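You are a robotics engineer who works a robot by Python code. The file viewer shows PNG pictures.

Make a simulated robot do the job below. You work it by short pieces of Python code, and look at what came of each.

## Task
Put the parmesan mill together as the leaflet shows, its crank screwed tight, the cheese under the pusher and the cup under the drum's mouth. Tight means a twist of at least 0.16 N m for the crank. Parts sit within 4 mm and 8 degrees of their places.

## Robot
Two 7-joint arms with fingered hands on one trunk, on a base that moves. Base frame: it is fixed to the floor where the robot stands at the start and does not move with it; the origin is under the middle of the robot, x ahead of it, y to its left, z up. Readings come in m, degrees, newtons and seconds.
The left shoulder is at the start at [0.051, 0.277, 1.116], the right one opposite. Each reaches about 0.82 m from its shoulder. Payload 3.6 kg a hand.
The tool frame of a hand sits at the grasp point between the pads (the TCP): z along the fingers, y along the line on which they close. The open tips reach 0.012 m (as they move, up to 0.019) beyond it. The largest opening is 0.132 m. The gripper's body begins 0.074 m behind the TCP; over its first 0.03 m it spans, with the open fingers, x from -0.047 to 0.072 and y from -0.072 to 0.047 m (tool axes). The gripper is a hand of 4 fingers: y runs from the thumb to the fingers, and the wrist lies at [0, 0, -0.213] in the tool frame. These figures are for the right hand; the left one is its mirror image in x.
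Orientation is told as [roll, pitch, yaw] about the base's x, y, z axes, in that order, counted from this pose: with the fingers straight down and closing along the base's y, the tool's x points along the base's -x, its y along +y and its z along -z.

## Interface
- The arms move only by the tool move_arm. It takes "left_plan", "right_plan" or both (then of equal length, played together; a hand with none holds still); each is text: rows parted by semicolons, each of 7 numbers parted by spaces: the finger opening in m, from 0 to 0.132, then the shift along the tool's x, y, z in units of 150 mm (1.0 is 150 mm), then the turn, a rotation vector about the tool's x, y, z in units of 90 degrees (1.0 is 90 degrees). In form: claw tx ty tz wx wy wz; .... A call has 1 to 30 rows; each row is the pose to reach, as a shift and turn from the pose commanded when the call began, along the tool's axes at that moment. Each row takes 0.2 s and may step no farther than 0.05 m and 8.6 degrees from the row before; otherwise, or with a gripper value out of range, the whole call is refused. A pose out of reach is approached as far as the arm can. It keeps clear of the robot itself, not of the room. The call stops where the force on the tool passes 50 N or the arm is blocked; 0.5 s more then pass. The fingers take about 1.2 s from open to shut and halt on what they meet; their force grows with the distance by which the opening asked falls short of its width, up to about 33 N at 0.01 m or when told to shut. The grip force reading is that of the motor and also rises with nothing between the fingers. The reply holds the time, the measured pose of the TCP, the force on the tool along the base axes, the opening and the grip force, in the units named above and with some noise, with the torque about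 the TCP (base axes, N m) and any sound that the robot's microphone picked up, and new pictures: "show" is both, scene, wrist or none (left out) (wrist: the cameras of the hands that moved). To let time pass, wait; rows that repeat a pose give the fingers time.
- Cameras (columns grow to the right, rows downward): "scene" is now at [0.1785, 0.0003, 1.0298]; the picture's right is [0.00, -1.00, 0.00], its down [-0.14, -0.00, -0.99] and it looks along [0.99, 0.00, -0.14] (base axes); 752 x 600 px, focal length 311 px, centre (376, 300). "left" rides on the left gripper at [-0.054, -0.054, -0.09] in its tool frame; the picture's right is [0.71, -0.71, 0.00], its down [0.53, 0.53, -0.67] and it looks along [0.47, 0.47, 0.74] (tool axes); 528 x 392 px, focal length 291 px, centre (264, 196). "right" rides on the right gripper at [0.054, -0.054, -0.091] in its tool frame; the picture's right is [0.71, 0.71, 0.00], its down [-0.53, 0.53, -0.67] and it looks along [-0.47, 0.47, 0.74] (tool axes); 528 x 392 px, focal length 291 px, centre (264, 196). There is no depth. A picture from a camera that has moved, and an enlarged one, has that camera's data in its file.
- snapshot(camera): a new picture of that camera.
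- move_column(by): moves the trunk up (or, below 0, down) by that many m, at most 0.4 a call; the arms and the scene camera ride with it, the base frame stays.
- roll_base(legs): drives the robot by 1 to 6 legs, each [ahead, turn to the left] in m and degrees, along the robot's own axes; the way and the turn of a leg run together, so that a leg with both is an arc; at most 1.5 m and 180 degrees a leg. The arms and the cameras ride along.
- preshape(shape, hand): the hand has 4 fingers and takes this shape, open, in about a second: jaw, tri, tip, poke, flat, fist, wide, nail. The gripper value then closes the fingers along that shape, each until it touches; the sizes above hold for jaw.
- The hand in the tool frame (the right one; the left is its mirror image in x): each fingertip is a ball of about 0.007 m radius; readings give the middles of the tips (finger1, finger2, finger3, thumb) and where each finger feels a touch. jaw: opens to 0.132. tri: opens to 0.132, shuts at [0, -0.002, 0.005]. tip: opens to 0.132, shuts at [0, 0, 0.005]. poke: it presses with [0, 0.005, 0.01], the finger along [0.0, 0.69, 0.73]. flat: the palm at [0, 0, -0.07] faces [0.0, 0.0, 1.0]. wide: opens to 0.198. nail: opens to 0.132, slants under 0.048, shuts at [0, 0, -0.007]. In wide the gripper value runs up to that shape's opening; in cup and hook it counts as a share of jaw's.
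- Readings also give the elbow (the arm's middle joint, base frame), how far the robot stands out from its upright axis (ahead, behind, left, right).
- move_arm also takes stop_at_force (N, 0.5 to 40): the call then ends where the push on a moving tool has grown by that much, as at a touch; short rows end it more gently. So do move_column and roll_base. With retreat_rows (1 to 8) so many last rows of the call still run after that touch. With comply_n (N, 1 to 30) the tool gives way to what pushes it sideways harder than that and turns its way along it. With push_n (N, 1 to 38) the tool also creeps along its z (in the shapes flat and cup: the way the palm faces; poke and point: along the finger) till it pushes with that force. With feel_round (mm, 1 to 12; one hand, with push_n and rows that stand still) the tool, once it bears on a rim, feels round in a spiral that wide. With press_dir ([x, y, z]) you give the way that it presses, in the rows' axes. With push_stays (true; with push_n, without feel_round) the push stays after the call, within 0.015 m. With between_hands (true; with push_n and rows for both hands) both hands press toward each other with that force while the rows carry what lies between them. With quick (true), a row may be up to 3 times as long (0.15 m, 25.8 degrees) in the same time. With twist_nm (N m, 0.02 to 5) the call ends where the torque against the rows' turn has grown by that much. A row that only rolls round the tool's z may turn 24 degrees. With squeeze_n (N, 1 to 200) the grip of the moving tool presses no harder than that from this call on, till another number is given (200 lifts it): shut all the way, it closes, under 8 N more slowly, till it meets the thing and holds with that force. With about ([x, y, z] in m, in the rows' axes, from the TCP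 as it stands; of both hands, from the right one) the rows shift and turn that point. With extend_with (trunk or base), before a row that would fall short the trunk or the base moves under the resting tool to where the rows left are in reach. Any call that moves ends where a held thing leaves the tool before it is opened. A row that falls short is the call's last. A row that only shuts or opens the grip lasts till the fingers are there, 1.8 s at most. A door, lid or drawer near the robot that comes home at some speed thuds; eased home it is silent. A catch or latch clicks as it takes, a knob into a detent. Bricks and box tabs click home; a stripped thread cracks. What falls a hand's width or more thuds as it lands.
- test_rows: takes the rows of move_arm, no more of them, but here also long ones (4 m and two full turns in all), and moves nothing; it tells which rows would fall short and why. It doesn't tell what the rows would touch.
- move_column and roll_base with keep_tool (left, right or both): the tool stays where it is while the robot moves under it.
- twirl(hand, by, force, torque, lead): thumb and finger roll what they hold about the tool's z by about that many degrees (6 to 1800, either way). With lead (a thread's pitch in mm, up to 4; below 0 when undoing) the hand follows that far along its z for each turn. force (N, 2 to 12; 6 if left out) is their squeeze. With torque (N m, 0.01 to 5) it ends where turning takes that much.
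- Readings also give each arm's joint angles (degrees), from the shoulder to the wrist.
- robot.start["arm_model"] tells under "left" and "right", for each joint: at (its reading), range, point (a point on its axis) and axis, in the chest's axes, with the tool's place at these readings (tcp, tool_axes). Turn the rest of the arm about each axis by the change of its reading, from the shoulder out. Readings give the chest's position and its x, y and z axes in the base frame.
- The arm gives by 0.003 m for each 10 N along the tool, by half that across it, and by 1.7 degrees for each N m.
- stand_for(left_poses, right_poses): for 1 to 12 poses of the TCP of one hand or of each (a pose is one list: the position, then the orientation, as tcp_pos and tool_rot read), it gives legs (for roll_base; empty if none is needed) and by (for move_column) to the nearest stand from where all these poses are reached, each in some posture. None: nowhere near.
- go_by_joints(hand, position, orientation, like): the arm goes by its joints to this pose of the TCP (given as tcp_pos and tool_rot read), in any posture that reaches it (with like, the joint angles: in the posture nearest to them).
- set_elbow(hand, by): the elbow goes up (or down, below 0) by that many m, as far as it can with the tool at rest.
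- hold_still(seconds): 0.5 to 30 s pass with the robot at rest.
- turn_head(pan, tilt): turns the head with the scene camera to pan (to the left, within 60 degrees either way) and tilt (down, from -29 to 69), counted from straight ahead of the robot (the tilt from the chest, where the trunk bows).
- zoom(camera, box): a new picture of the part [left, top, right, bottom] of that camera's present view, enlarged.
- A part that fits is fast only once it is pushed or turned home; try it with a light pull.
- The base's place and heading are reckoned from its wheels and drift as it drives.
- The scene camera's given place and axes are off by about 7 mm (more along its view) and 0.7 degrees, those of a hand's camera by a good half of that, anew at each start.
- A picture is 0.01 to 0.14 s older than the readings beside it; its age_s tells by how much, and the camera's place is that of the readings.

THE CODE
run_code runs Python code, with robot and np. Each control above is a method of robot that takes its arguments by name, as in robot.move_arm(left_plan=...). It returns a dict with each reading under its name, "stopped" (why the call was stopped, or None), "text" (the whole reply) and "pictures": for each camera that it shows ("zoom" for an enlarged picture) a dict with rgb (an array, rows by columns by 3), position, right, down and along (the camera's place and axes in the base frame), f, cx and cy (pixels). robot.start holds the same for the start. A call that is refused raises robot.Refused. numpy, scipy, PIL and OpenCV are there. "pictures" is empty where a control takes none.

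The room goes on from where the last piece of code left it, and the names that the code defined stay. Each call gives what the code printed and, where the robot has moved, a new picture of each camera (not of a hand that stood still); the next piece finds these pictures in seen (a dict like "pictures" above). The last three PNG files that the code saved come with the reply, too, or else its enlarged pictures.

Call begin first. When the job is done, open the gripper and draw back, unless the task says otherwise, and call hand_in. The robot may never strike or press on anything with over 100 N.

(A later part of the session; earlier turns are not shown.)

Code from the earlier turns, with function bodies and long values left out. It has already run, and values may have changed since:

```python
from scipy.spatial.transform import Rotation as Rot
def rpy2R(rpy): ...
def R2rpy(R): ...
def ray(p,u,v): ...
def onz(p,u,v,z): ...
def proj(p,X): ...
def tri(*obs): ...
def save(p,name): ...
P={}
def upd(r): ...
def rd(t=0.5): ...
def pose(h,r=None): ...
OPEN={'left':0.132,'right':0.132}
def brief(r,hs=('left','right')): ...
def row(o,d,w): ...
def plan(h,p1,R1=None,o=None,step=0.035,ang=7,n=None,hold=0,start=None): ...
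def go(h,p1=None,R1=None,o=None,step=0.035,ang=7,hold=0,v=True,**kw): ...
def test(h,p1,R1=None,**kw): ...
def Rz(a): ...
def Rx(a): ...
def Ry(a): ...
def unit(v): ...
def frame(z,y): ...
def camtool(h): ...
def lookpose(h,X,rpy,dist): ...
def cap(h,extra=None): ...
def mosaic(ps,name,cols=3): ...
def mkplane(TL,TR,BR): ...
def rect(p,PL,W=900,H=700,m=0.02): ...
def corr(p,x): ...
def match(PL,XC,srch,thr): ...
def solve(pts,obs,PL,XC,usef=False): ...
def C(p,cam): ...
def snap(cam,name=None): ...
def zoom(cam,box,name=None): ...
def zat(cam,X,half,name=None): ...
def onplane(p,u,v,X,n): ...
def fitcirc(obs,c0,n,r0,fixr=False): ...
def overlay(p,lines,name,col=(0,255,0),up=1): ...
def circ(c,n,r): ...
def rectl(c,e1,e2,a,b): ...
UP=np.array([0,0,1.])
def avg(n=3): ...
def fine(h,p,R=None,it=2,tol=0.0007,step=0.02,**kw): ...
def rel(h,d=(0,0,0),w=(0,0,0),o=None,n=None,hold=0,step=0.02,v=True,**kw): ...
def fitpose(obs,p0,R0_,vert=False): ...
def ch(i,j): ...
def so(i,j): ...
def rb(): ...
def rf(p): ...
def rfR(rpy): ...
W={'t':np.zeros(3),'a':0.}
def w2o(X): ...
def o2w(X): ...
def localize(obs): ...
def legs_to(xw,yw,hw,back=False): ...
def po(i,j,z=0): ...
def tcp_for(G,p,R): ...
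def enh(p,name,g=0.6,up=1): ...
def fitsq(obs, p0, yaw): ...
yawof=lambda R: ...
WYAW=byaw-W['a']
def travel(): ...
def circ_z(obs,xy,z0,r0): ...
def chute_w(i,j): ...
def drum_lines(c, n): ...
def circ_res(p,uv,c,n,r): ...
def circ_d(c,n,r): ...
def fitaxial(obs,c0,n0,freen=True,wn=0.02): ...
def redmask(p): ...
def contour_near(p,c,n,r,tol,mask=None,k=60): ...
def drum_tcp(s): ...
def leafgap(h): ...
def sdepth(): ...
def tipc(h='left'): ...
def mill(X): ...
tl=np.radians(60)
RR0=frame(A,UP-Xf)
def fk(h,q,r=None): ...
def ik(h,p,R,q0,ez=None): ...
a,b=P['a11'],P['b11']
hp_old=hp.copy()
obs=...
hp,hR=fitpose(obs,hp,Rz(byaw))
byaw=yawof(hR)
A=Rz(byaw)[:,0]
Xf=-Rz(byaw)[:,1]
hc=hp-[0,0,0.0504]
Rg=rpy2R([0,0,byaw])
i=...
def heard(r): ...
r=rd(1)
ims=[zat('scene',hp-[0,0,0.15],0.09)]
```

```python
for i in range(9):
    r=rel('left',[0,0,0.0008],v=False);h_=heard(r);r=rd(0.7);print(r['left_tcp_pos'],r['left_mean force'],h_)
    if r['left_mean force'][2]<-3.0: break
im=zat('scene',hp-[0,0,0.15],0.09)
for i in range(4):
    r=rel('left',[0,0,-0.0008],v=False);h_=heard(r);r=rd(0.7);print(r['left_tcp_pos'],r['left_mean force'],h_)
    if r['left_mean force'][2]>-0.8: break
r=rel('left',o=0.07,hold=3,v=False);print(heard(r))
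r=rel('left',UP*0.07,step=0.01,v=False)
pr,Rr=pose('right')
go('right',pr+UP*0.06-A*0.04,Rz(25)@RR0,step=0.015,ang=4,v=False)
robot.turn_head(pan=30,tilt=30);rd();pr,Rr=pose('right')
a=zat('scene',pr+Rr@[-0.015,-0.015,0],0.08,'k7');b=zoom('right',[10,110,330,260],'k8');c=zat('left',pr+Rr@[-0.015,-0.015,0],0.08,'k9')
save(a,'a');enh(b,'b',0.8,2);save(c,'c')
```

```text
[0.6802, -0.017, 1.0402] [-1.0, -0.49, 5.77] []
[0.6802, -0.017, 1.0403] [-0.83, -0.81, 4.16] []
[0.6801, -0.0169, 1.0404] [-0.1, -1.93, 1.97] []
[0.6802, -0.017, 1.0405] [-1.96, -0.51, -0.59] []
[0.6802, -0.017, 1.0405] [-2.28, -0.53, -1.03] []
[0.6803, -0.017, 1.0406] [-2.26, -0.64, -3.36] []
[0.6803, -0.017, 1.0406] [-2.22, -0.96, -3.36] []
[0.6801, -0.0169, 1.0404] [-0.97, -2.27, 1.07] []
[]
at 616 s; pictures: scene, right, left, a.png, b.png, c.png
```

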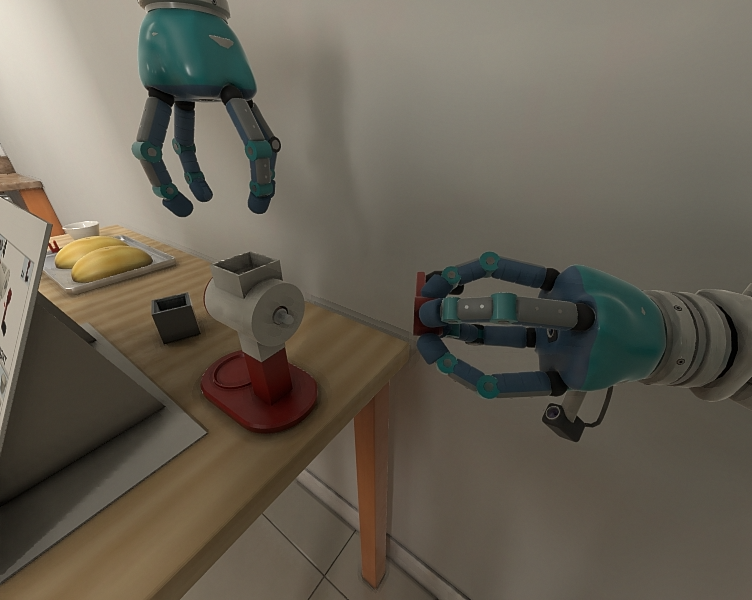

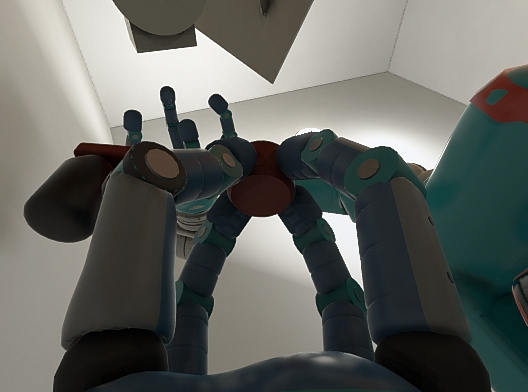

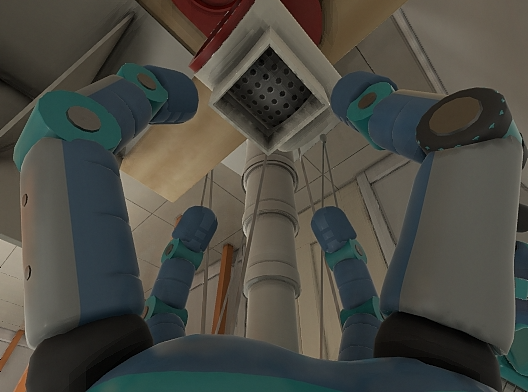

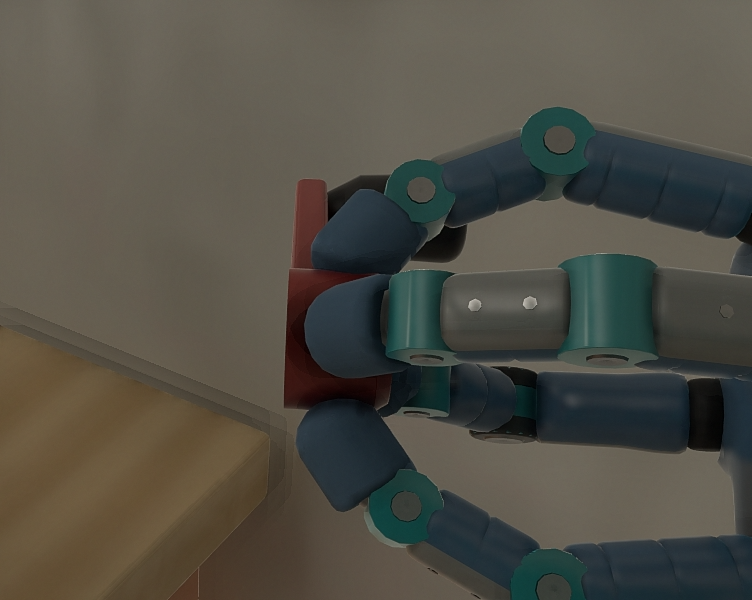

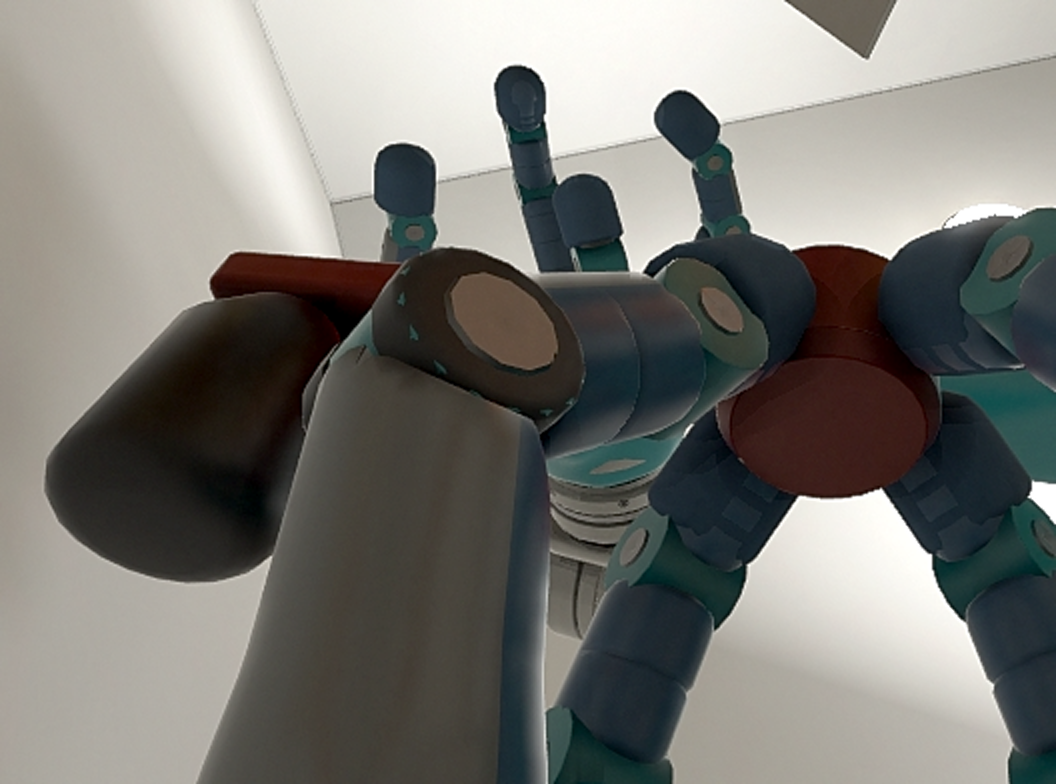

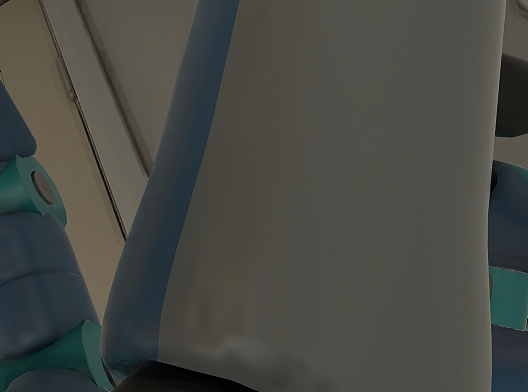

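```python
h_=lambda L:[(u/2,v/2) for u,v in L]
obsb=[(b,0.020,0.012,h_([(730,415),(830,358),(927,430),(830,497),(760,372),(900,382),(760,475)])),(b,0.0,0.0141,h_([(845,246),(805,252),(888,257)])),(b,0.017,0.0141,h_([(717,410),(835,327),(941,420)]))]
n_e=unit(np.cross(ray(a,289,268)[1],ray(a,284,407)[1]));n_e*=np.sign(n_e@-Rr[:,2]);print('edge-on normal in tool',Rr.T@n_e)
kc,kn_=fitaxial(obsb+[(a,0,0.0141,[(289,270),(286,340),(284,405)])],pr+Rr[:,2]*0.018,n_e,wn=0.005);print(Rr.T@(kc-pr),Rr.T@kn_)
K1=(a,b,pr,Rr)
r=upd(robot.move_arm(right_plan=';'.join(row(0,[0,0,0],[0,0,np.radians(10*i)]) for i in range(1,10))));rd();pr,Rr=pose('right')
a2=zat('scene',pr+Rr@[-0.02,-0.02,0],0.08,'k10')
G_=(K1[3].T@(kc-K1[2]),K1[3].T@kn_);c2=pr+Rr@G_[0];n2=Rr@G_[1]
overlay(a2,[circ(c2,n2,0.0141),circ(c2+n2*0.017,n2,0.0141),circ(c2,n2,0.077)],'a');save(a2,'b')
```

```text
edge-on normal in tool [-0.0405 -0.0055 -0.9992]
rms mm 0.23 max 0.55
[-0.0028 -0.0021  0.0183] [-0.0599 -0.0376 -0.9975]
at 619 s; pictures: scene, right, a.png, b.png
```

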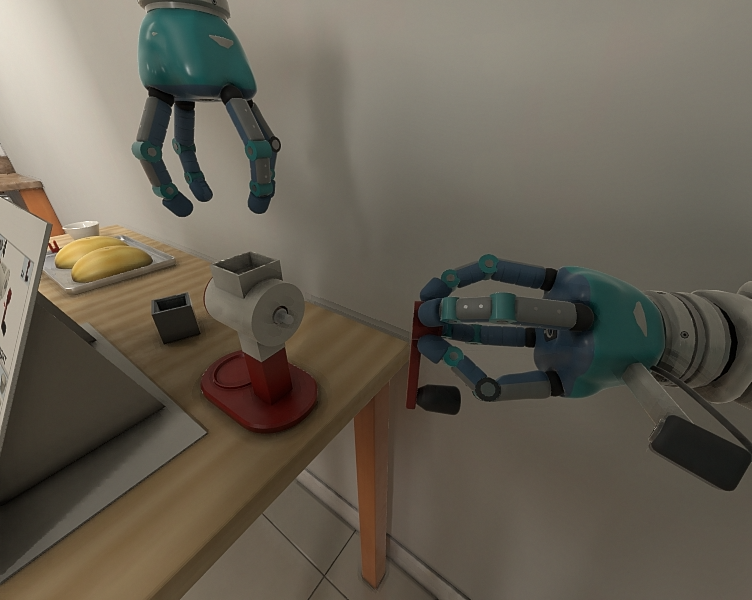

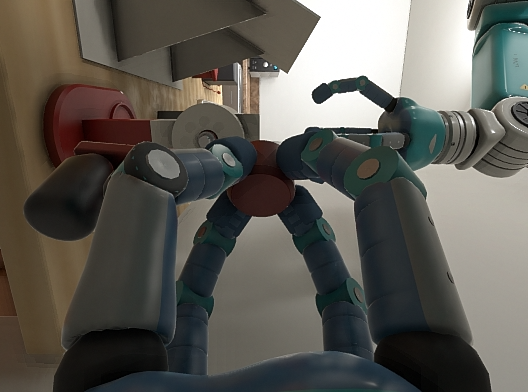

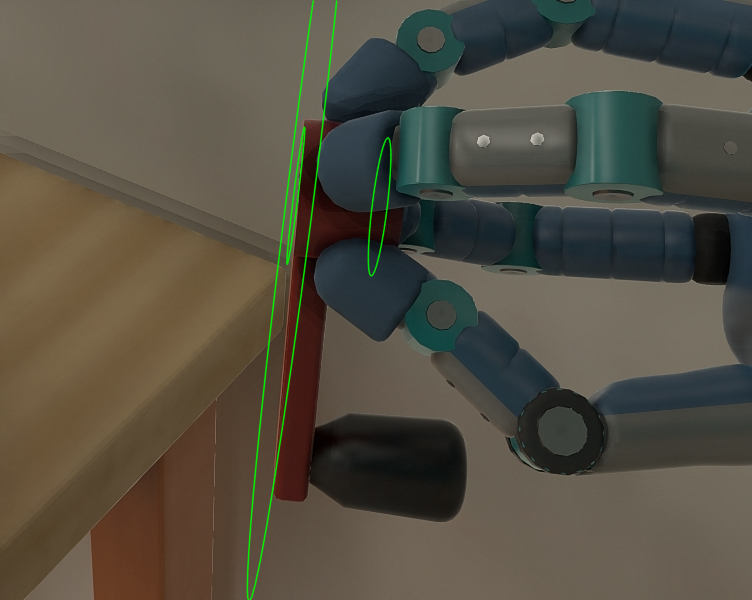

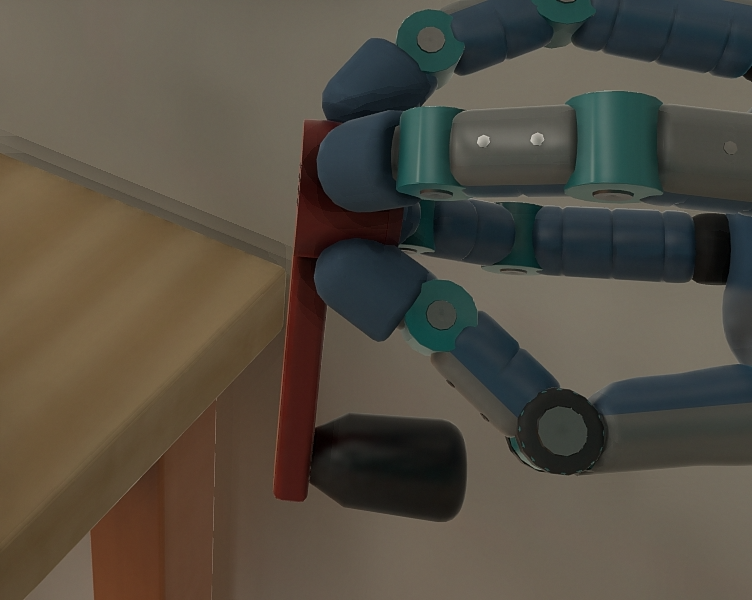

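```python
def intool(p,pr,Rr):
    q=dict(p);q['position']=Rr.T@(p['position']-pr)
    for k in('right','down','along'): q[k]=Rr.T@p[k]
    return q
v1=intool(K1[0],K1[2],K1[3]);v2=intool(a2,pr,Rr)
print('centre',tri((v1,286.5,337.5),(v2,299,188.5)))
def fdir(v,p,q,X):
    o,d1=ray(v,*p);_,d2=ray(v,*q);al=unit(X-o);return unit(d2/(d2@al)-d1/(d1@al))
Xc=tri((v1,286.5,337.5),(v2,299,188.5))[0]
t1=fdir(v1,(289,268),(284,407),Xc);t2=fdir(v2,(304,121),(274.5,497),Xc);n=unit(np.cross(t1,t2));n*=np.sign(n[2]);print(t1,t2,n,np.degrees(np.arccos(n[2])))
print('e2',unit(np.cross(ray(v2,304,121)[1],ray(v2,274.5,497)[1])))
print('right-cam lateral',(G_[0]@[0.707,0.707,0]),Xc@[0.707,0.707,0])
```

```text
centre (array([-0.0022, -0.0008,  0.0178]), [0.0001, 0.0001])
[ 0.9729 -0.2281 -0.0382] [-0.2108 -0.9775  0.0018] [ 0.0377 -0.0063  0.9993] 2.1918219459012085
e2 [ 0.0171 -0.0019  0.9999]
right-cam lateral -0.003500132252312035 -0.002083037906445075
at 619 s; pictures: none, as the robot has not moved
```

```python
GK=(np.array([-0.0023,-0.0009,0.0178]),unit([0.035,-0.002,0.999]))
r=upd(robot.move_arm(right_plan=';'.join(row(0,[0,0,0],[0,0,np.radians(-10*i)]) for i in range(1,10))))
go('right',hc-A*0.15,RR0,step=0.015,ang=4,v=False)
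rel('left',UP*0.06,v=False)
upd(robot.preshape(shape='tip',hand='left'));OPEN['left']=0.132
W['a']=byaw-WYAW
zl=-A*np.sin(tl)-UP*np.cos(tl);RL=frame(zl,-Xf)
pl=hc+A*0.0395-Xf*0.0015-UP*0.0015-zl*0.005
go('left',pl+A*0.04+UP*0.17,RL,o=0.054,step=0.02,ang=6);print(leafgap('left'))
r=upd(robot.set_elbow(hand='left',by=0.06));print(r['left_elbow'],r['left_joint angles'])
r=go('left',pl+A*0.04+UP*0.06,RL,step=0.015,stop_at_force=5,v=False);print(r['stopped'],leafgap('left'))
r=go('left',pl+A*0.04,RL,step=0.01,stop_at_force=5,v=False);print(r['stopped'],leafgap('left'),tipc(),r['left_fingertips'])
robot.turn_head(pan=45,tilt=30)
r=rel('left',-A*0.03,step=0.0012,stop_at_force=1.8);print(tipc())
```

```text
t 628.2 stopped: None
  left [0.6869, 0.0647, 1.1585] [-0.4, 60.3, 84.1] F [-0.3, -0.1, -0.1] M [0.0, -0.02, 0.0] w 0.0548 g 0.1
    q [95.8, 99.2, -117.1, 89.4, -9.5, 82.6, -22.1] elb [0.4341, 0.2273, 1.3671]
  # right_touch: [[0.0112, -0.0005, 0.0041], [-0.0015, 0.0124, 0.004], [-0.0147, -0.0012, 0.0053], [0.0001, -0.0136, 0.0042]]
  # left joints allow a turn about the tool's z of: [150.0, -200.0]
    err mm [ 0.1 -1.3 -0.7] deg 0.4
(0.151, array([0.704, 0.249, 1.264]))
[0.4485, 0.2123, 1.3943] [116.5, 94.7, -144.7, 88.6, -2.8, 81.7, -29.2]
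None (0.117, array([0.706, 0.251, 1.156]))
None (0.082, array([0.704, 0.248, 1.097])) [78.8 -2.  -0.8] [[-0.0926, -0.0004, -0.0075], [0.0001, 0.0346, 0.0046], [0.0947, 0.0007, -0.0057], [-0.0003, -0.0336, 0.0048]]
t 645.0 stopped: stopped in row 25 (left hand): the force on the tool changed by as much as was asked; the commanded pose now lies on the row's line, as far along as the tool got
  left [0.6812, 0.0377, 0.9916] [0.0, 59.7, 84.5] F [0.5, 1.1, -0.3] M [0.0, 0.01, 0.02] w 0.0546 g 0.0
    q [75.6, 84.1, -121.0, 86.6, -0.5, 67.0, -44.6] elb [0.5032, 0.2162, 1.308]
  # left_touch: [-, -, -, [0.0033, -0.0359, 0.0138]]
  # right_touch: [[0.0113, 0.0001, 0.0056], [-0.0017, 0.0137, 0.0044], [-0.0158, -0.0008, 0.0065], [0.0003, -0.014, 0.0041]]
  # left joints allow a turn about the tool's z of: [140.0, -230.0]
  # stopped in row 25 (left hand): the force on the tool changed by as much as was asked; the commanded pose now lies on the row's line, as far along as the tool got
[50.8 -4.4  0.8]
at 645 s; pictures: scene, right, left
```

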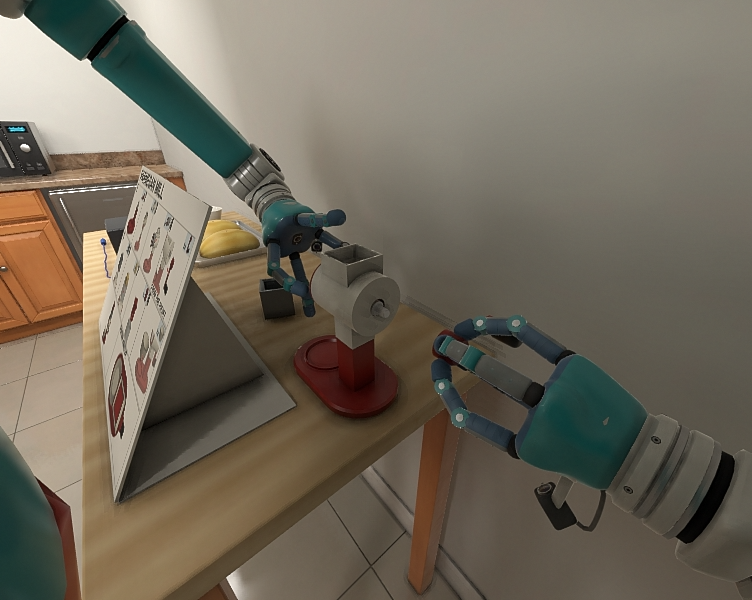

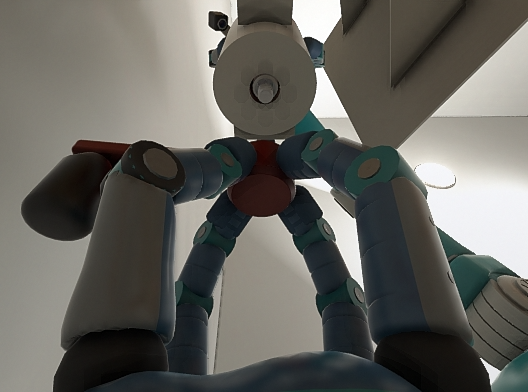

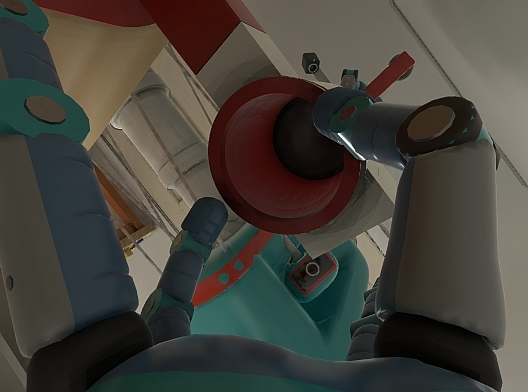

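```python
r=rel('left',A*0.004,v=False);r=rel('left',o=0.09,hold=3,v=False);t=tipc();print(t)
r=rel('left',A*(39.0-t[0])/1000+Xf*(-1.5-t[1])/1000+UP*(-1.5-t[2])/1000,step=0.002,stop_at_force=3,v=False);rd();print(tipc())
b=zoom('left',[150,40,430,260]);pl_,Rl_=pose('left')
c0=hc+A*0.0435;uv=contour_near(b,c0,-A,0.0343,12);c_,n_=fitaxial([(b,0,0.0343,uv)],c0,-A,freen=False);print('flange',mill(c_))
r=rel('left',o=0.0,hold=2,squeeze_n=8);r=rd(1.5);brief(r,('left',));print(r['left_mean force'],tipc())
```

```text
[53.6 -2.6  0.1]
[37.5 -1.5 -2.8]
rms mm 0.4 max 3.02
flange [42.4 -1.3 -0.9]
t 652.5 stopped: None
  left [0.6836, 0.0264, 0.989] [0.0, 59.7, 84.5] F [1.1, 2.6, 0.0] M [0.03, -0.02, 0.06] w 0.0616 g 7.7
    q [75.6, 83.8, -120.4, 88.1, -0.6, 65.2, -43.9] elb [0.5063, 0.215, 1.3087]
  # left_touch: [-, [0.0014, 0.0318, 0.0056], -, [0.0012, -0.0363, 0.0053]]
  # right_touch: [[0.0108, 0.0003, 0.0051], [-0.0003, 0.0127, 0.0039], [-0.0147, -0.0002, 0.005], [-0.0003, -0.014, 0.0039]]
  # left joints allow a turn about the tool's z of: [140.0, -230.0]
t 654.0 stopped: None
  left [0.6836, 0.0264, 0.989] [0.0, 59.7, 84.6] F [0.5, 2.5, -0.1] M [0.02, -0.01, 0.05] w 0.0613 g 7.8
    q [75.6, 83.8, -120.4, 88.1, -0.6, 65.2, -43.9] elb [0.5035, 0.2168, 1.307]
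  # left_touch: [-, [0.0013, 0.0321, 0.0068], -, [0.0014, -0.0357, 0.0065]]
  # right_touch: [[0.0108, -0.0007, 0.0031], [-0.0008, 0.0133, 0.0041], [-0.0151, -0.0008, 0.0052], [0.0, -0.0145, 0.0034]]
[0.35, 2.17, -0.02] [39.8 -0.9 -1.8]
at 654 s; pictures: scene, left, 676_zoom.png
```

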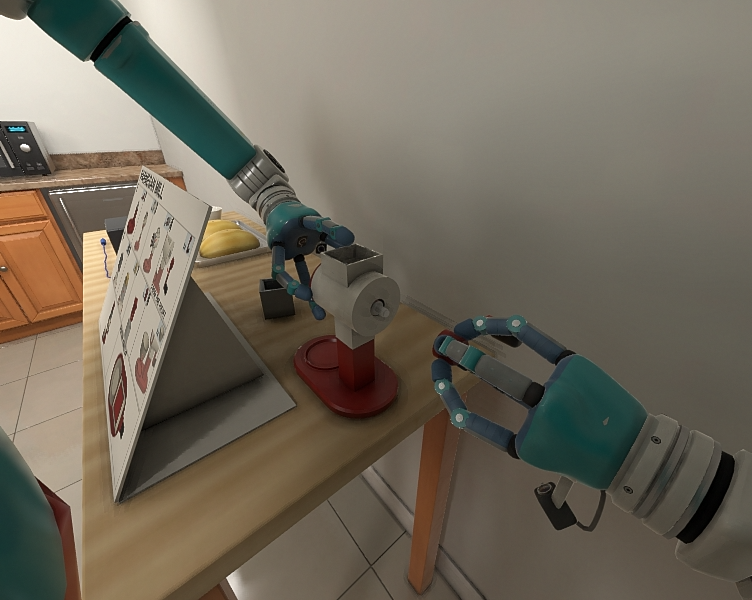

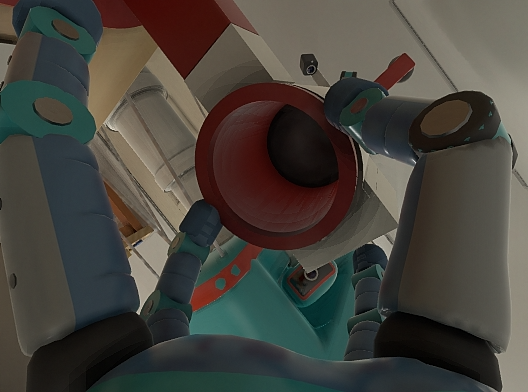

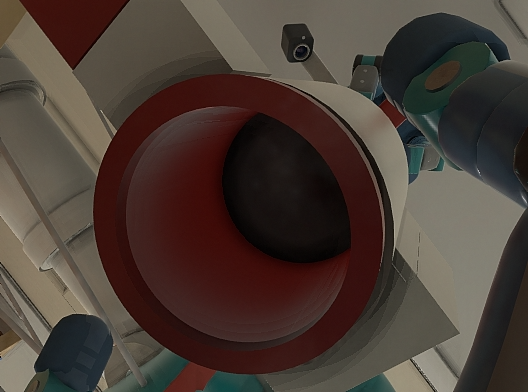

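```python
a=zat('scene',hc-A*0.06,0.04,'a14');b=zoom('right',[220,55,310,122],'b14');c=zoom('right',[200,120,330,220],'k6')
enh(a,'a',0.8);enh(b,'b',0.8);enh(c,'c',0.8)
```

```text
at 654 s; pictures: a.png, b.png, c.png
```

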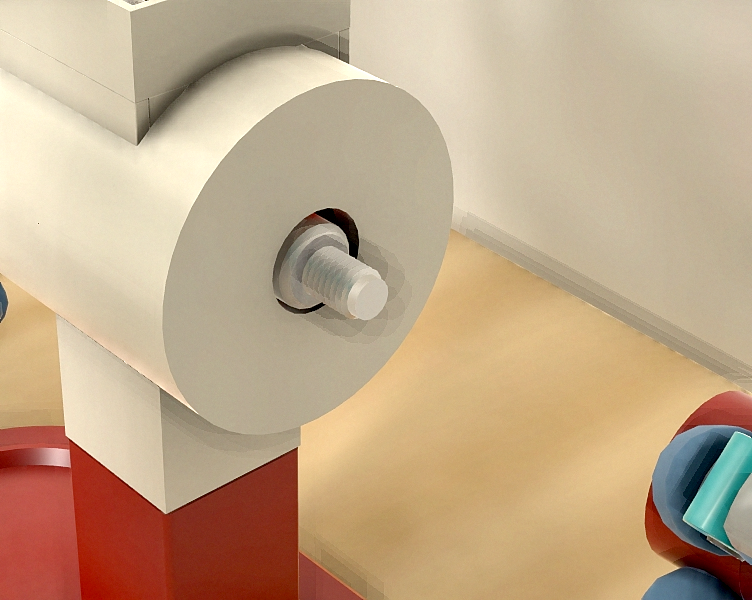

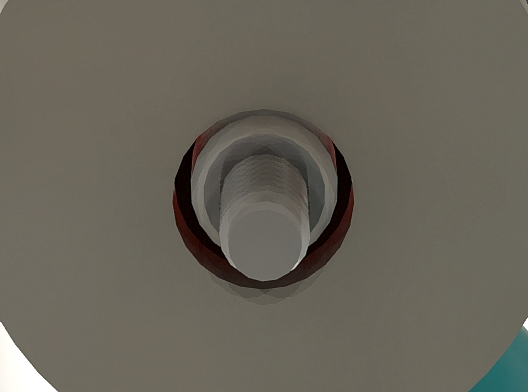

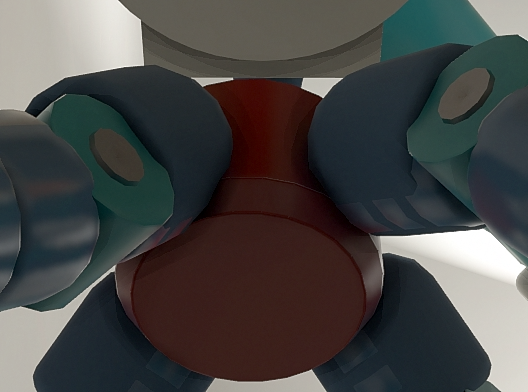

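```python
st,e=tri((a,370,299),(b,264.5,244));print('stud',mill(st),e)
pr,Rr=pose('right')
kc,kn_=fitaxial([(c,0.020,0.012,[(132,298),(249,213),(366,298),(250,381),(165,240),(335,240)]),(c,0.0,0.0141,[(260,79),(215,85),(310,91)]),(c,0.017,0.0141,[(115,275),(255,178),(384,280)])],pr+Rr@GK[0],-Rr@GK[1],freen=False);print(Rr.T@(kc-pr))
print('stud in tool',Rr.T@(st-pr))
def crank_pose(phi,s,base=None):
    "right TCP pose with the hub's face centre at s along A from the stud tip, rolled phi about A"
    base=st if base is None else base
    Rc=Rot.align_vectors([[0,0,1]],[GK[1]])[0].as_matrix()
    R=RR0@Rz(phi)@Rc
    return base+A*s-R@GK[0],R
RR0=frame(A,UP-Xf)
GK=(np.array([-0.0026,-0.0013,0.0178]),GK[1])
p_,R_=crank_pose(-20,-0.03);go('right',p_,R_,step=0.01,ang=4,stop_at_force=3,v=False)
p_,R_=crank_pose(-20,-0.006);r=fine('right',p_,R_,it=2,step=0.004,stop_at_force=2.5);brief(r,('right',))
def hubpos():
    p,R=pose('right');d=p+R@GK[0]-st;return np.round(np.array([d@A,d@Xf,d[2]])*1000,1)
print(hubpos())
a=zat('scene',hc-A*0.06,0.04,'a14');b=zoom('right',[200,105,330,225],'b14');enh(a,'a',0.8);enh(b,'b',0.8)
```

```text
stud [-58.    1.6  -0.9] [0.001, 0.001]
rms mm 0.11 max 0.23
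[-0.0034 -0.0011  0.0186]
stud in tool [ 0.0001 -0.0016  0.0914]
right at [ 0.6714 -0.0986  0.9857] err [-0.4  0.3  0.8] deg 0.39 F [-0.15, -0.09, -0.33] M [-0.01, 0.01, 0.023] w 0.0227
t 662.7 stopped: None
  right [0.6714, -0.0986, 0.9857] [93.6, -64.9, -9.23] F [-0.15, -0.09, -0.33] M [-0.01, 0.01, 0.023] w 0.0227 g 14.7
    q [32.5, -4.7, -56.0, 70.7, 117.2, -22.1, -157.9] elb [0.5026, -0.56, 1.0106]
  # left_touch: [-, [0.0003, 0.0323, 0.0056], -, [0.0002, -0.0347, 0.0048]]
  # right_touch: [[0.0112, -0.0003, 0.0044], [-0.0004, 0.0133, 0.0037], [-0.0159, -0.0007, 0.0045], [0.0004, -0.014, 0.0038]]
[-5.7 -0.4  0.7]
at 663 s; pictures: scene, right, a.png, b.png
```

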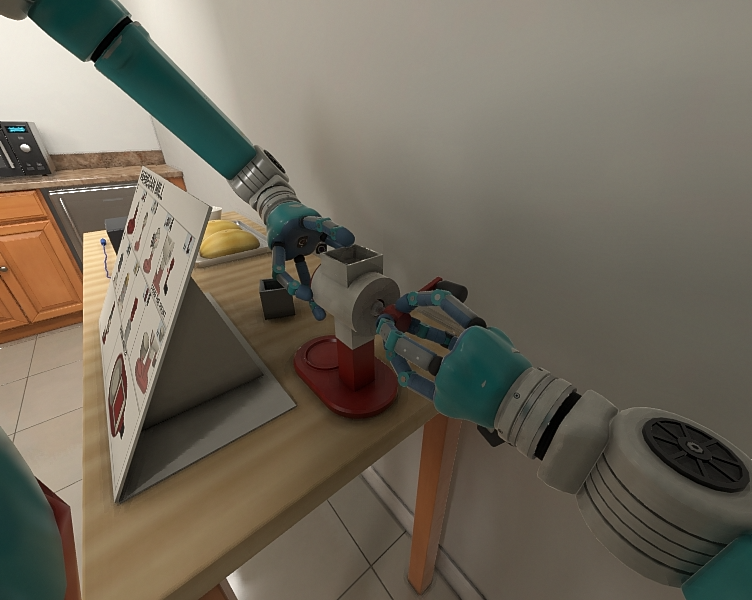

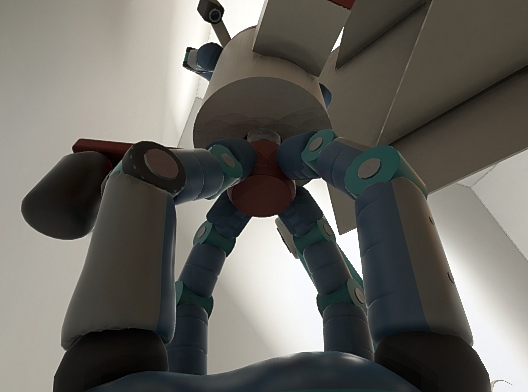

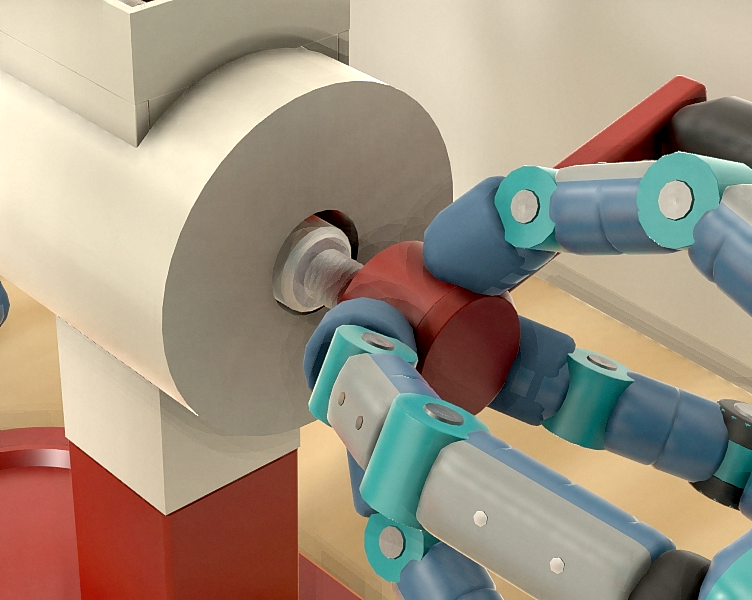

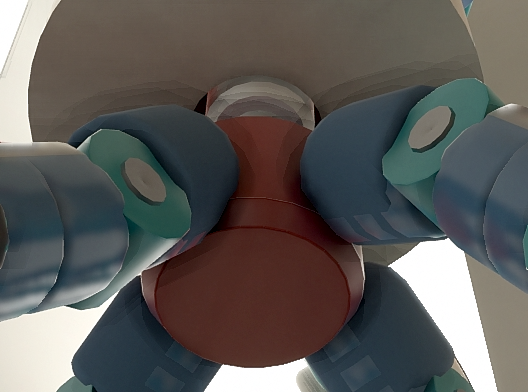

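```python
r=rel('right',A*0.012,step=0.0008,stop_at_force=2.5);print(hubpos());r=rd(1);print(r['right_mean force'],r['left_mean force'],tipc())
a=zat('scene',hc-A*0.06,0.04,'a14');enh(a,'a',0.8)
```

```text
t 666.2 stopped: None
  right [0.6729, -0.0872, 0.9867] [93.6, -64.9, -9.3] F [0.1, -0.5, -0.2] M [-0.02, -0.01, -0.02] w 0.0227 g 15.3
    q [34.4, -6.2, -57.1, 68.0, 121.5, -21.1, -161.2] elb [0.5104, -0.5498, 1.0159]
  # left_touch: [-, [0.0, 0.0317, 0.0048], -, [-0.0004, -0.0358, 0.0044]]
  # right_touch: [[0.011, 0.0, 0.0041], [-0.0006, 0.0136, 0.0038], [-0.0161, -0.0016, 0.0046], [-0.0002, -0.0134, 0.0034]]
  # right joints allow a turn about the tool's z of: [360.0, 0.0]
[ 5.8 -0.   1.7]
[0.23, 0.16, -0.24] [0.16, 0.6, 0.05] [39.2 -1.2 -2.3]
at 667 s; pictures: scene, right, a.png
```

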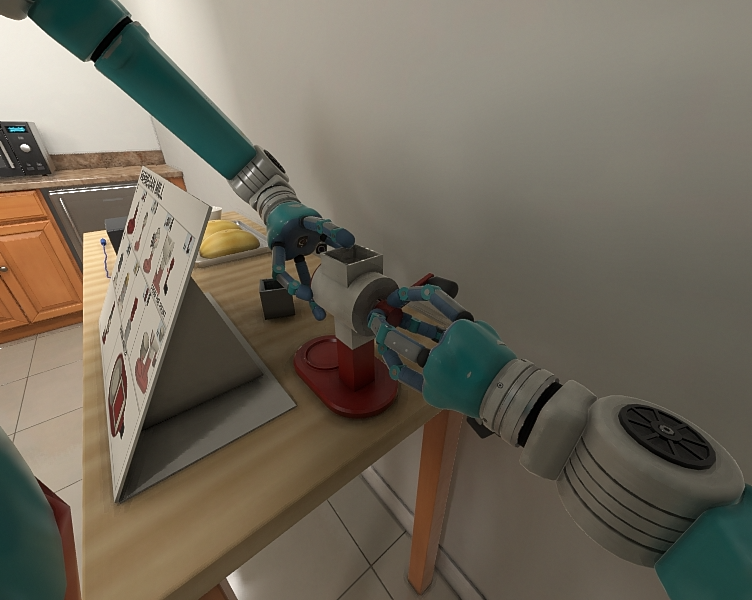

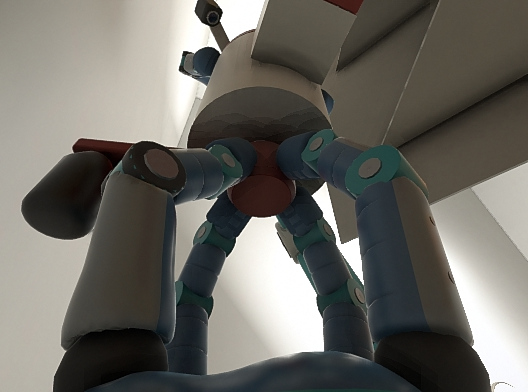

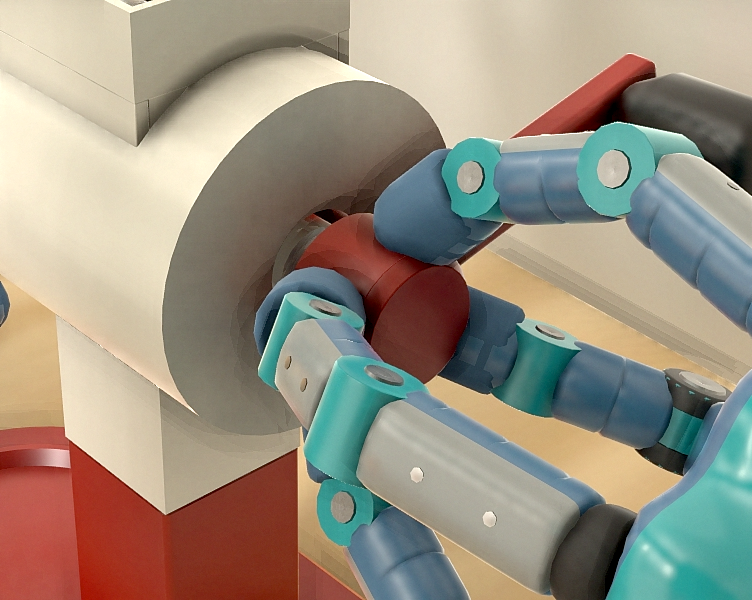

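```python
r=rel('right',A*0.008-UP*0.0007,step=0.0005,stop_at_force=2.0);print(hubpos());r=rd(1);print(r['right_mean force'],r['left_mean force'],tipc())
a=zat('scene',hc-A*0.06,0.04,'a14');enh(a,'a',0.8)
```

```text
t 668.5 stopped: stopped in row 4 (right hand): the force on the tool changed by as much as was asked; the commanded pose now lies on the row's line, as far along as the tool got
  right [0.6721, -0.0863, 0.9855] [93.9, -64.9, -9.3] F [-0.4, 0.3, 1.2] M [0.05, 0.03, -0.03] w 0.0226 g 15.3
    q [35.0, -6.1, -57.9, 67.6, 124.2, -20.6, -163.1] elb [0.511, -0.5496, 1.0167]
  # left_touch: [-, [0.0006, 0.0323, 0.0048], -, [0.0007, -0.0357, 0.0053]]
  # right_touch: [[0.0112, 0.0001, 0.0042], [-0.0003, 0.0126, 0.0039], [-0.0154, -0.0009, 0.0041], [-0.0005, -0.0149, 0.0044]]
  # right joints allow a turn about the tool's z of: [360.0, 0.0]
  # stopped in row 4 (right hand): the force on the tool changed by as much as was asked; the commanded pose now lies on the row's line, as far along as the tool got
[ 6.6 -1.   0.5]
[0.26, 0.92, 1.68] [-0.01, 0.42, -0.23] [39.2 -1.4 -2.2]
at 669 s; pictures: scene, a.png
```

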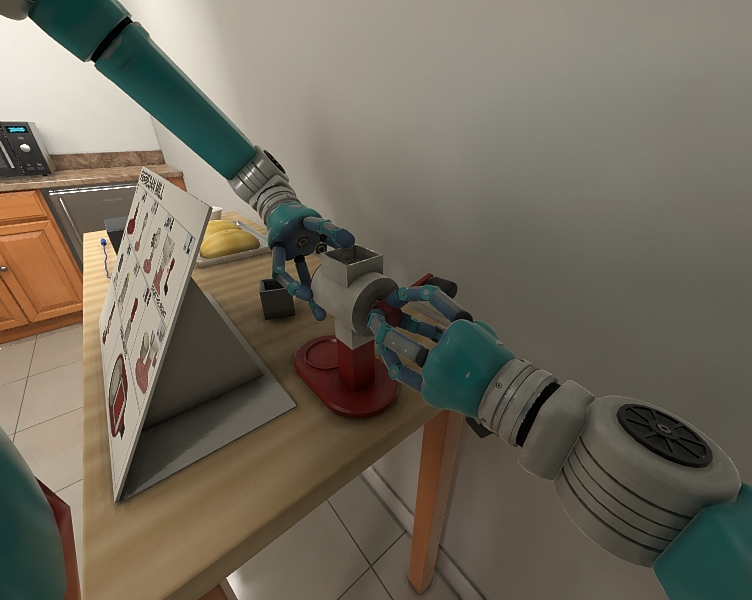

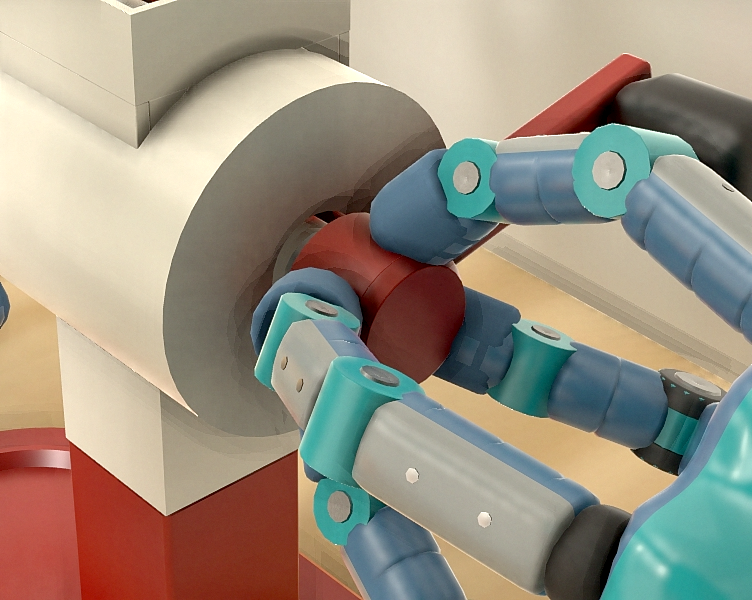

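```python
r=rel('right',UP*0.0008+Xf*0.0004,v=False);r=rd(0.7);print(r['right_mean force'],hubpos())
r=rel('right',A*0.007,step=0.0005,stop_at_force=2.5);print(hubpos());r=rd(1);print(r['right_mean force'],r['left_mean force'],tipc())
a=zat('scene',hc-A*0.06,0.04,'a14');enh(a,'a',0.8)
```

```text
[0.25, 1.84, -0.71] [ 6.8 -0.7  0.8]
t 672.7 stopped: stopped in row 6 (right hand): the force on the tool changed by as much as was asked; the commanded pose now lies on the row's line, as far along as the tool got
  right [0.6739, -0.0843, 0.9875] [93.9, -64.8, -9.4] F [-0.6, -2.0, -0.2] M [0.04, 0.01, 0.02] w 0.0226 g 21.5
    q [35.1, -6.4, -57.7, 67.1, 124.1, -20.8, -163.1] elb [0.5098, -0.5491, 1.0151]
  # left_touch: [-, [0.0003, 0.0302, 0.0045], -, [0.0, -0.0362, 0.0047]]
  # right_touch: [[0.0113, -0.0004, 0.0043], [-0.0015, 0.0132, 0.0066], [-0.0157, -0.0011, 0.0057], [0.0, -0.0139, 0.0039]]
  # right joints allow a turn about the tool's z of: [360.0, 0.0]
  # stopped in row 6 (right hand): the force on the tool changed by as much as was asked; the commanded pose now lies on the row's line, as far along as the tool got
[8.8 0.7 2.5]
[-0.51, -1.11, 0.04] [0.55, 1.23, 0.04] [39.3 -1.2 -2.2]
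at 674 s; pictures: scene, a.png
```

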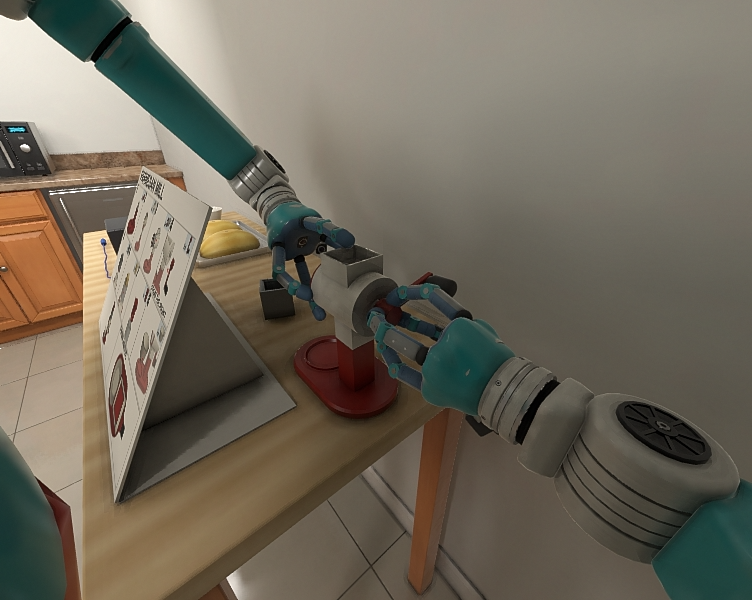

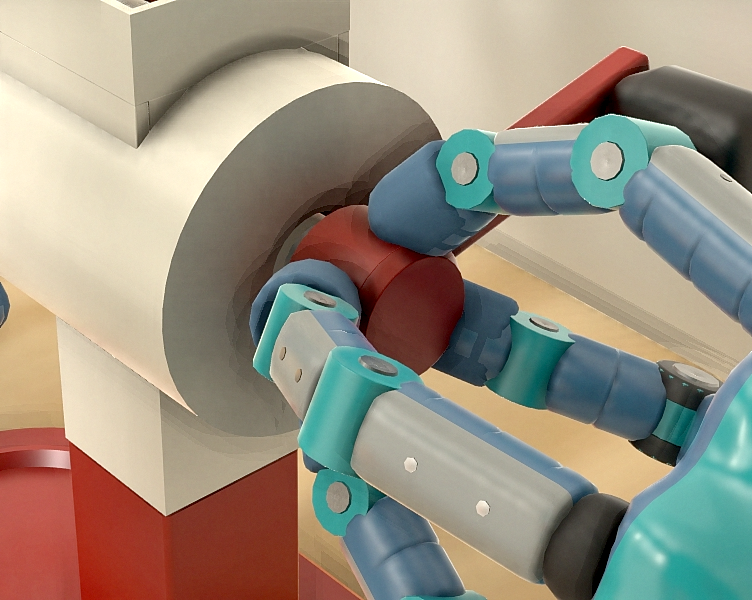

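```python
def screw(deg,lead=0.002,per=6,extra=(0,0,0),twist=0.15,G=None,o=0.0,**kw):
    G=G or GK;n=int(np.ceil(abs(deg)/per));Rr=pose('right')[1];ex=Rr.T@np.array(extra,float)
    rows=[row(o,(G[1]*lead*deg/360+ex)*(i+1)/n,G[1]*np.radians(deg)*(i+1)/n) for i in range(n)]
    if twist: kw['twist_nm']=twist
    r=upd(robot.move_arm(right_plan=';'.join(rows),about=[float(x) for x in G[0]],**kw));return r
def phi():
    R=RR0.T@pose('right')[1];return round(float(np.degrees(np.arctan2(R[1,0],R[0,0]))),1)
def mf(v): v=np.array(v);return np.round([v@A,v@Xf,v[2]],2)
def status(r0=None):
    r=rd(0.8)
    print('phi',phi(),'hub',hubpos(),'FR',mf(r['right_mean force']),'MR',mf(r['right_wrist_torque']),'FL',mf(r['left_mean force']),'ML',mf(r['left_wrist_torque']),'L',tipc(),r['left_gripper_width'],'q7',r['right_joint angles'][6],(r0['stopped'],heard(r0)) if r0 else '')
    return r
r=status()
for k in range(3):
    F=np.array(r['right_mean force']);lat=F-A*(F@A)
    ex=np.clip(lat/5000,-0.0006,0.0006)+A*np.clip(((F@A)+1.0)/3500,-0.0006,0.0006)
    r0=screw(60,extra=ex);r=status(r0)
    if r0['stopped'] or np.linalg.norm(r['right_mean force'])>5: break
a=zat('scene',hc-A*0.02,0.09,'a14');enh(a,'a',0.8)
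```

```text
phi -20.0 hub [8.  0.9 1.6] FR [-0.83 -0.52 -0.37] MR [0.02 0.05 0.03] FL [ 1.64  0.56 -0.09] ML [0.   0.   0.04] L [39.3 -1.2 -2.2] 0.0606 q7 -162.8 
phi 39.8 hub [8.9 1.3 1.8] FR [ 0.1  -0.6  -0.53] MR [-0.01  0.03  0.06] FL [ 0.28 -0.43  0.51] ML [0.06 0.03 0.01] L [41.  -2.2 -2.4] 0.0592 q7 -109.5 (None, [])
phi 100.0 hub [ 8.8 -0.7  1.3] FR [-0.24 -0.86 -1.01] MR [-0.05 -0.05 -0.01] FL [ 0.41 -0.52  0.03] ML [-0.01  0.02  0.01] L [41.1 -2.1 -2.5] 0.0592 q7 -47.2 (None, [])
phi 160.1 hub [10.1 -0.8  0.2] FR [-1.26 -0.88 -0.99] MR [-0.05 -0.09  0.03] FL [ 1.17 -0.56  0.24] ML [0.03 0.04 0.06] L [41.2 -2.1 -2.5] 0.0592 q7 15.4 (None, [])
at 684 s; pictures: scene, right, a.png
```

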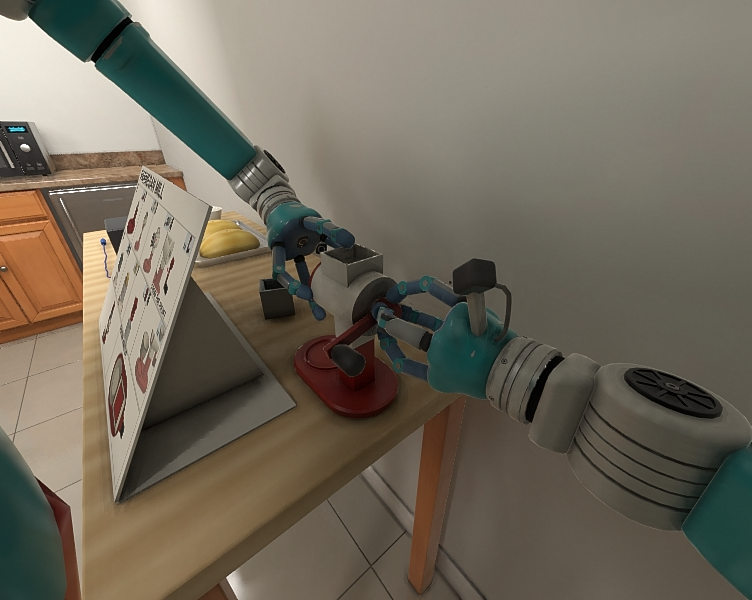

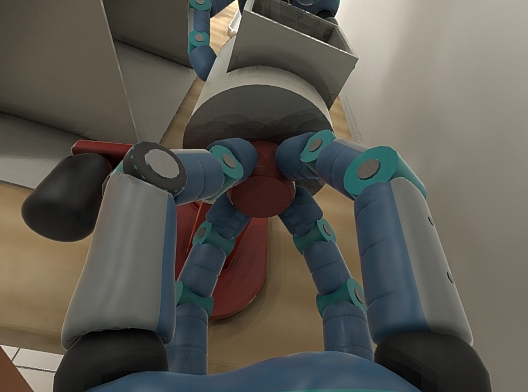

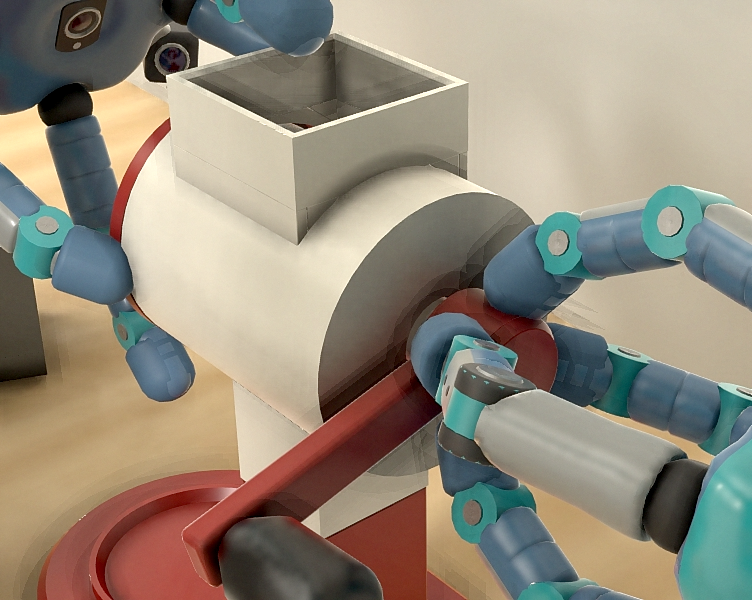

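```python
for k,dg in enumerate((60,60,40)):
    F=np.array(r['right_mean force']);lat=F-A*(F@A)
    ex=np.clip(lat/5000,-0.0006,0.0006)+A*np.clip(((F@A)+0.5)/3500,-0.0006,0.0006)
    r0=screw(dg,extra=ex);r=status(r0)
    if r0['stopped'] or np.linalg.norm(r['right_mean force'])>5: break
a=zat('scene',hc-A*0.02,0.09,'a14');enh(a,'a',0.8)
b=zoom('left',[150,40,430,260]);save(b,'b')
for i in range(3):
    r0=rel('right',-A*0.0007,v=False);r=status(r0)
    if mf(r['right_mean force'])[0]>1.5: break
```

```text
phi -139.9 hub [ 9.8 -0.3  1.1] FR [-1.86 -2.42 -0.61] MR [-0.01 -0.04  0.13] FL [ 1.8   0.09 -0.16] ML [0.05 0.04 0.05] L [41.3 -2.4 -2.2] 0.0592 q7 71.8 (None, [])
phi -80.0 hub [10.4 -0.6  2. ] FR [-0.55 -0.13 -0.92] MR [ 0.01 -0.01  0.04] FL [ 1.08 -0.77  0.  ] ML [ 0.02 -0.02 -0.02] L [41.1 -2.4 -2.3] 0.0592 q7 127.8 (None, [])
phi -40.1 hub [10.5 -0.6  1.8] FR [ 0.02  0.38 -0.34] MR [-0.02  0.    0.02] FL [ 1.49 -0.74  0.36] ML [ 0.04  0.01 -0.01] L [41.1 -2.4 -2.3] 0.0592 q7 157.2 (None, [])
phi -40.1 hub [10.1 -0.6  1.6] FR [0.83 0.55 1.58] MR [0.01 0.06 0.  ] FL [ 1.13 -0.75 -0.1 ] ML [ 0.    0.05 -0.06] L [41.  -2.4 -2.2] 0.0592 q7 157.1 (None, [])
phi -40.0 hub [10.2 -0.7  0.9] FR [ 1.4   0.46 -0.08] MR [-0.   -0.03  0.03] FL [ 0.7  -0.77  0.13] ML [-0.   -0.02 -0.04] L [41.  -2.4 -2.3] 0.0592 q7 157.3 (None, [])
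phi -40.1 hub [ 9.7 -1.2  1.2] FR [ 2.39  0.8  -0.05] MR [-0.01  0.04  0.07] FL [ 0.06 -0.63  0.1 ] ML [ 0.02 -0.02 -0.11] L [40.9 -2.3 -2.4] 0.0592 q7 157.3 (None, [])
at 698 s; pictures: scene, right, a.png, b.png
```

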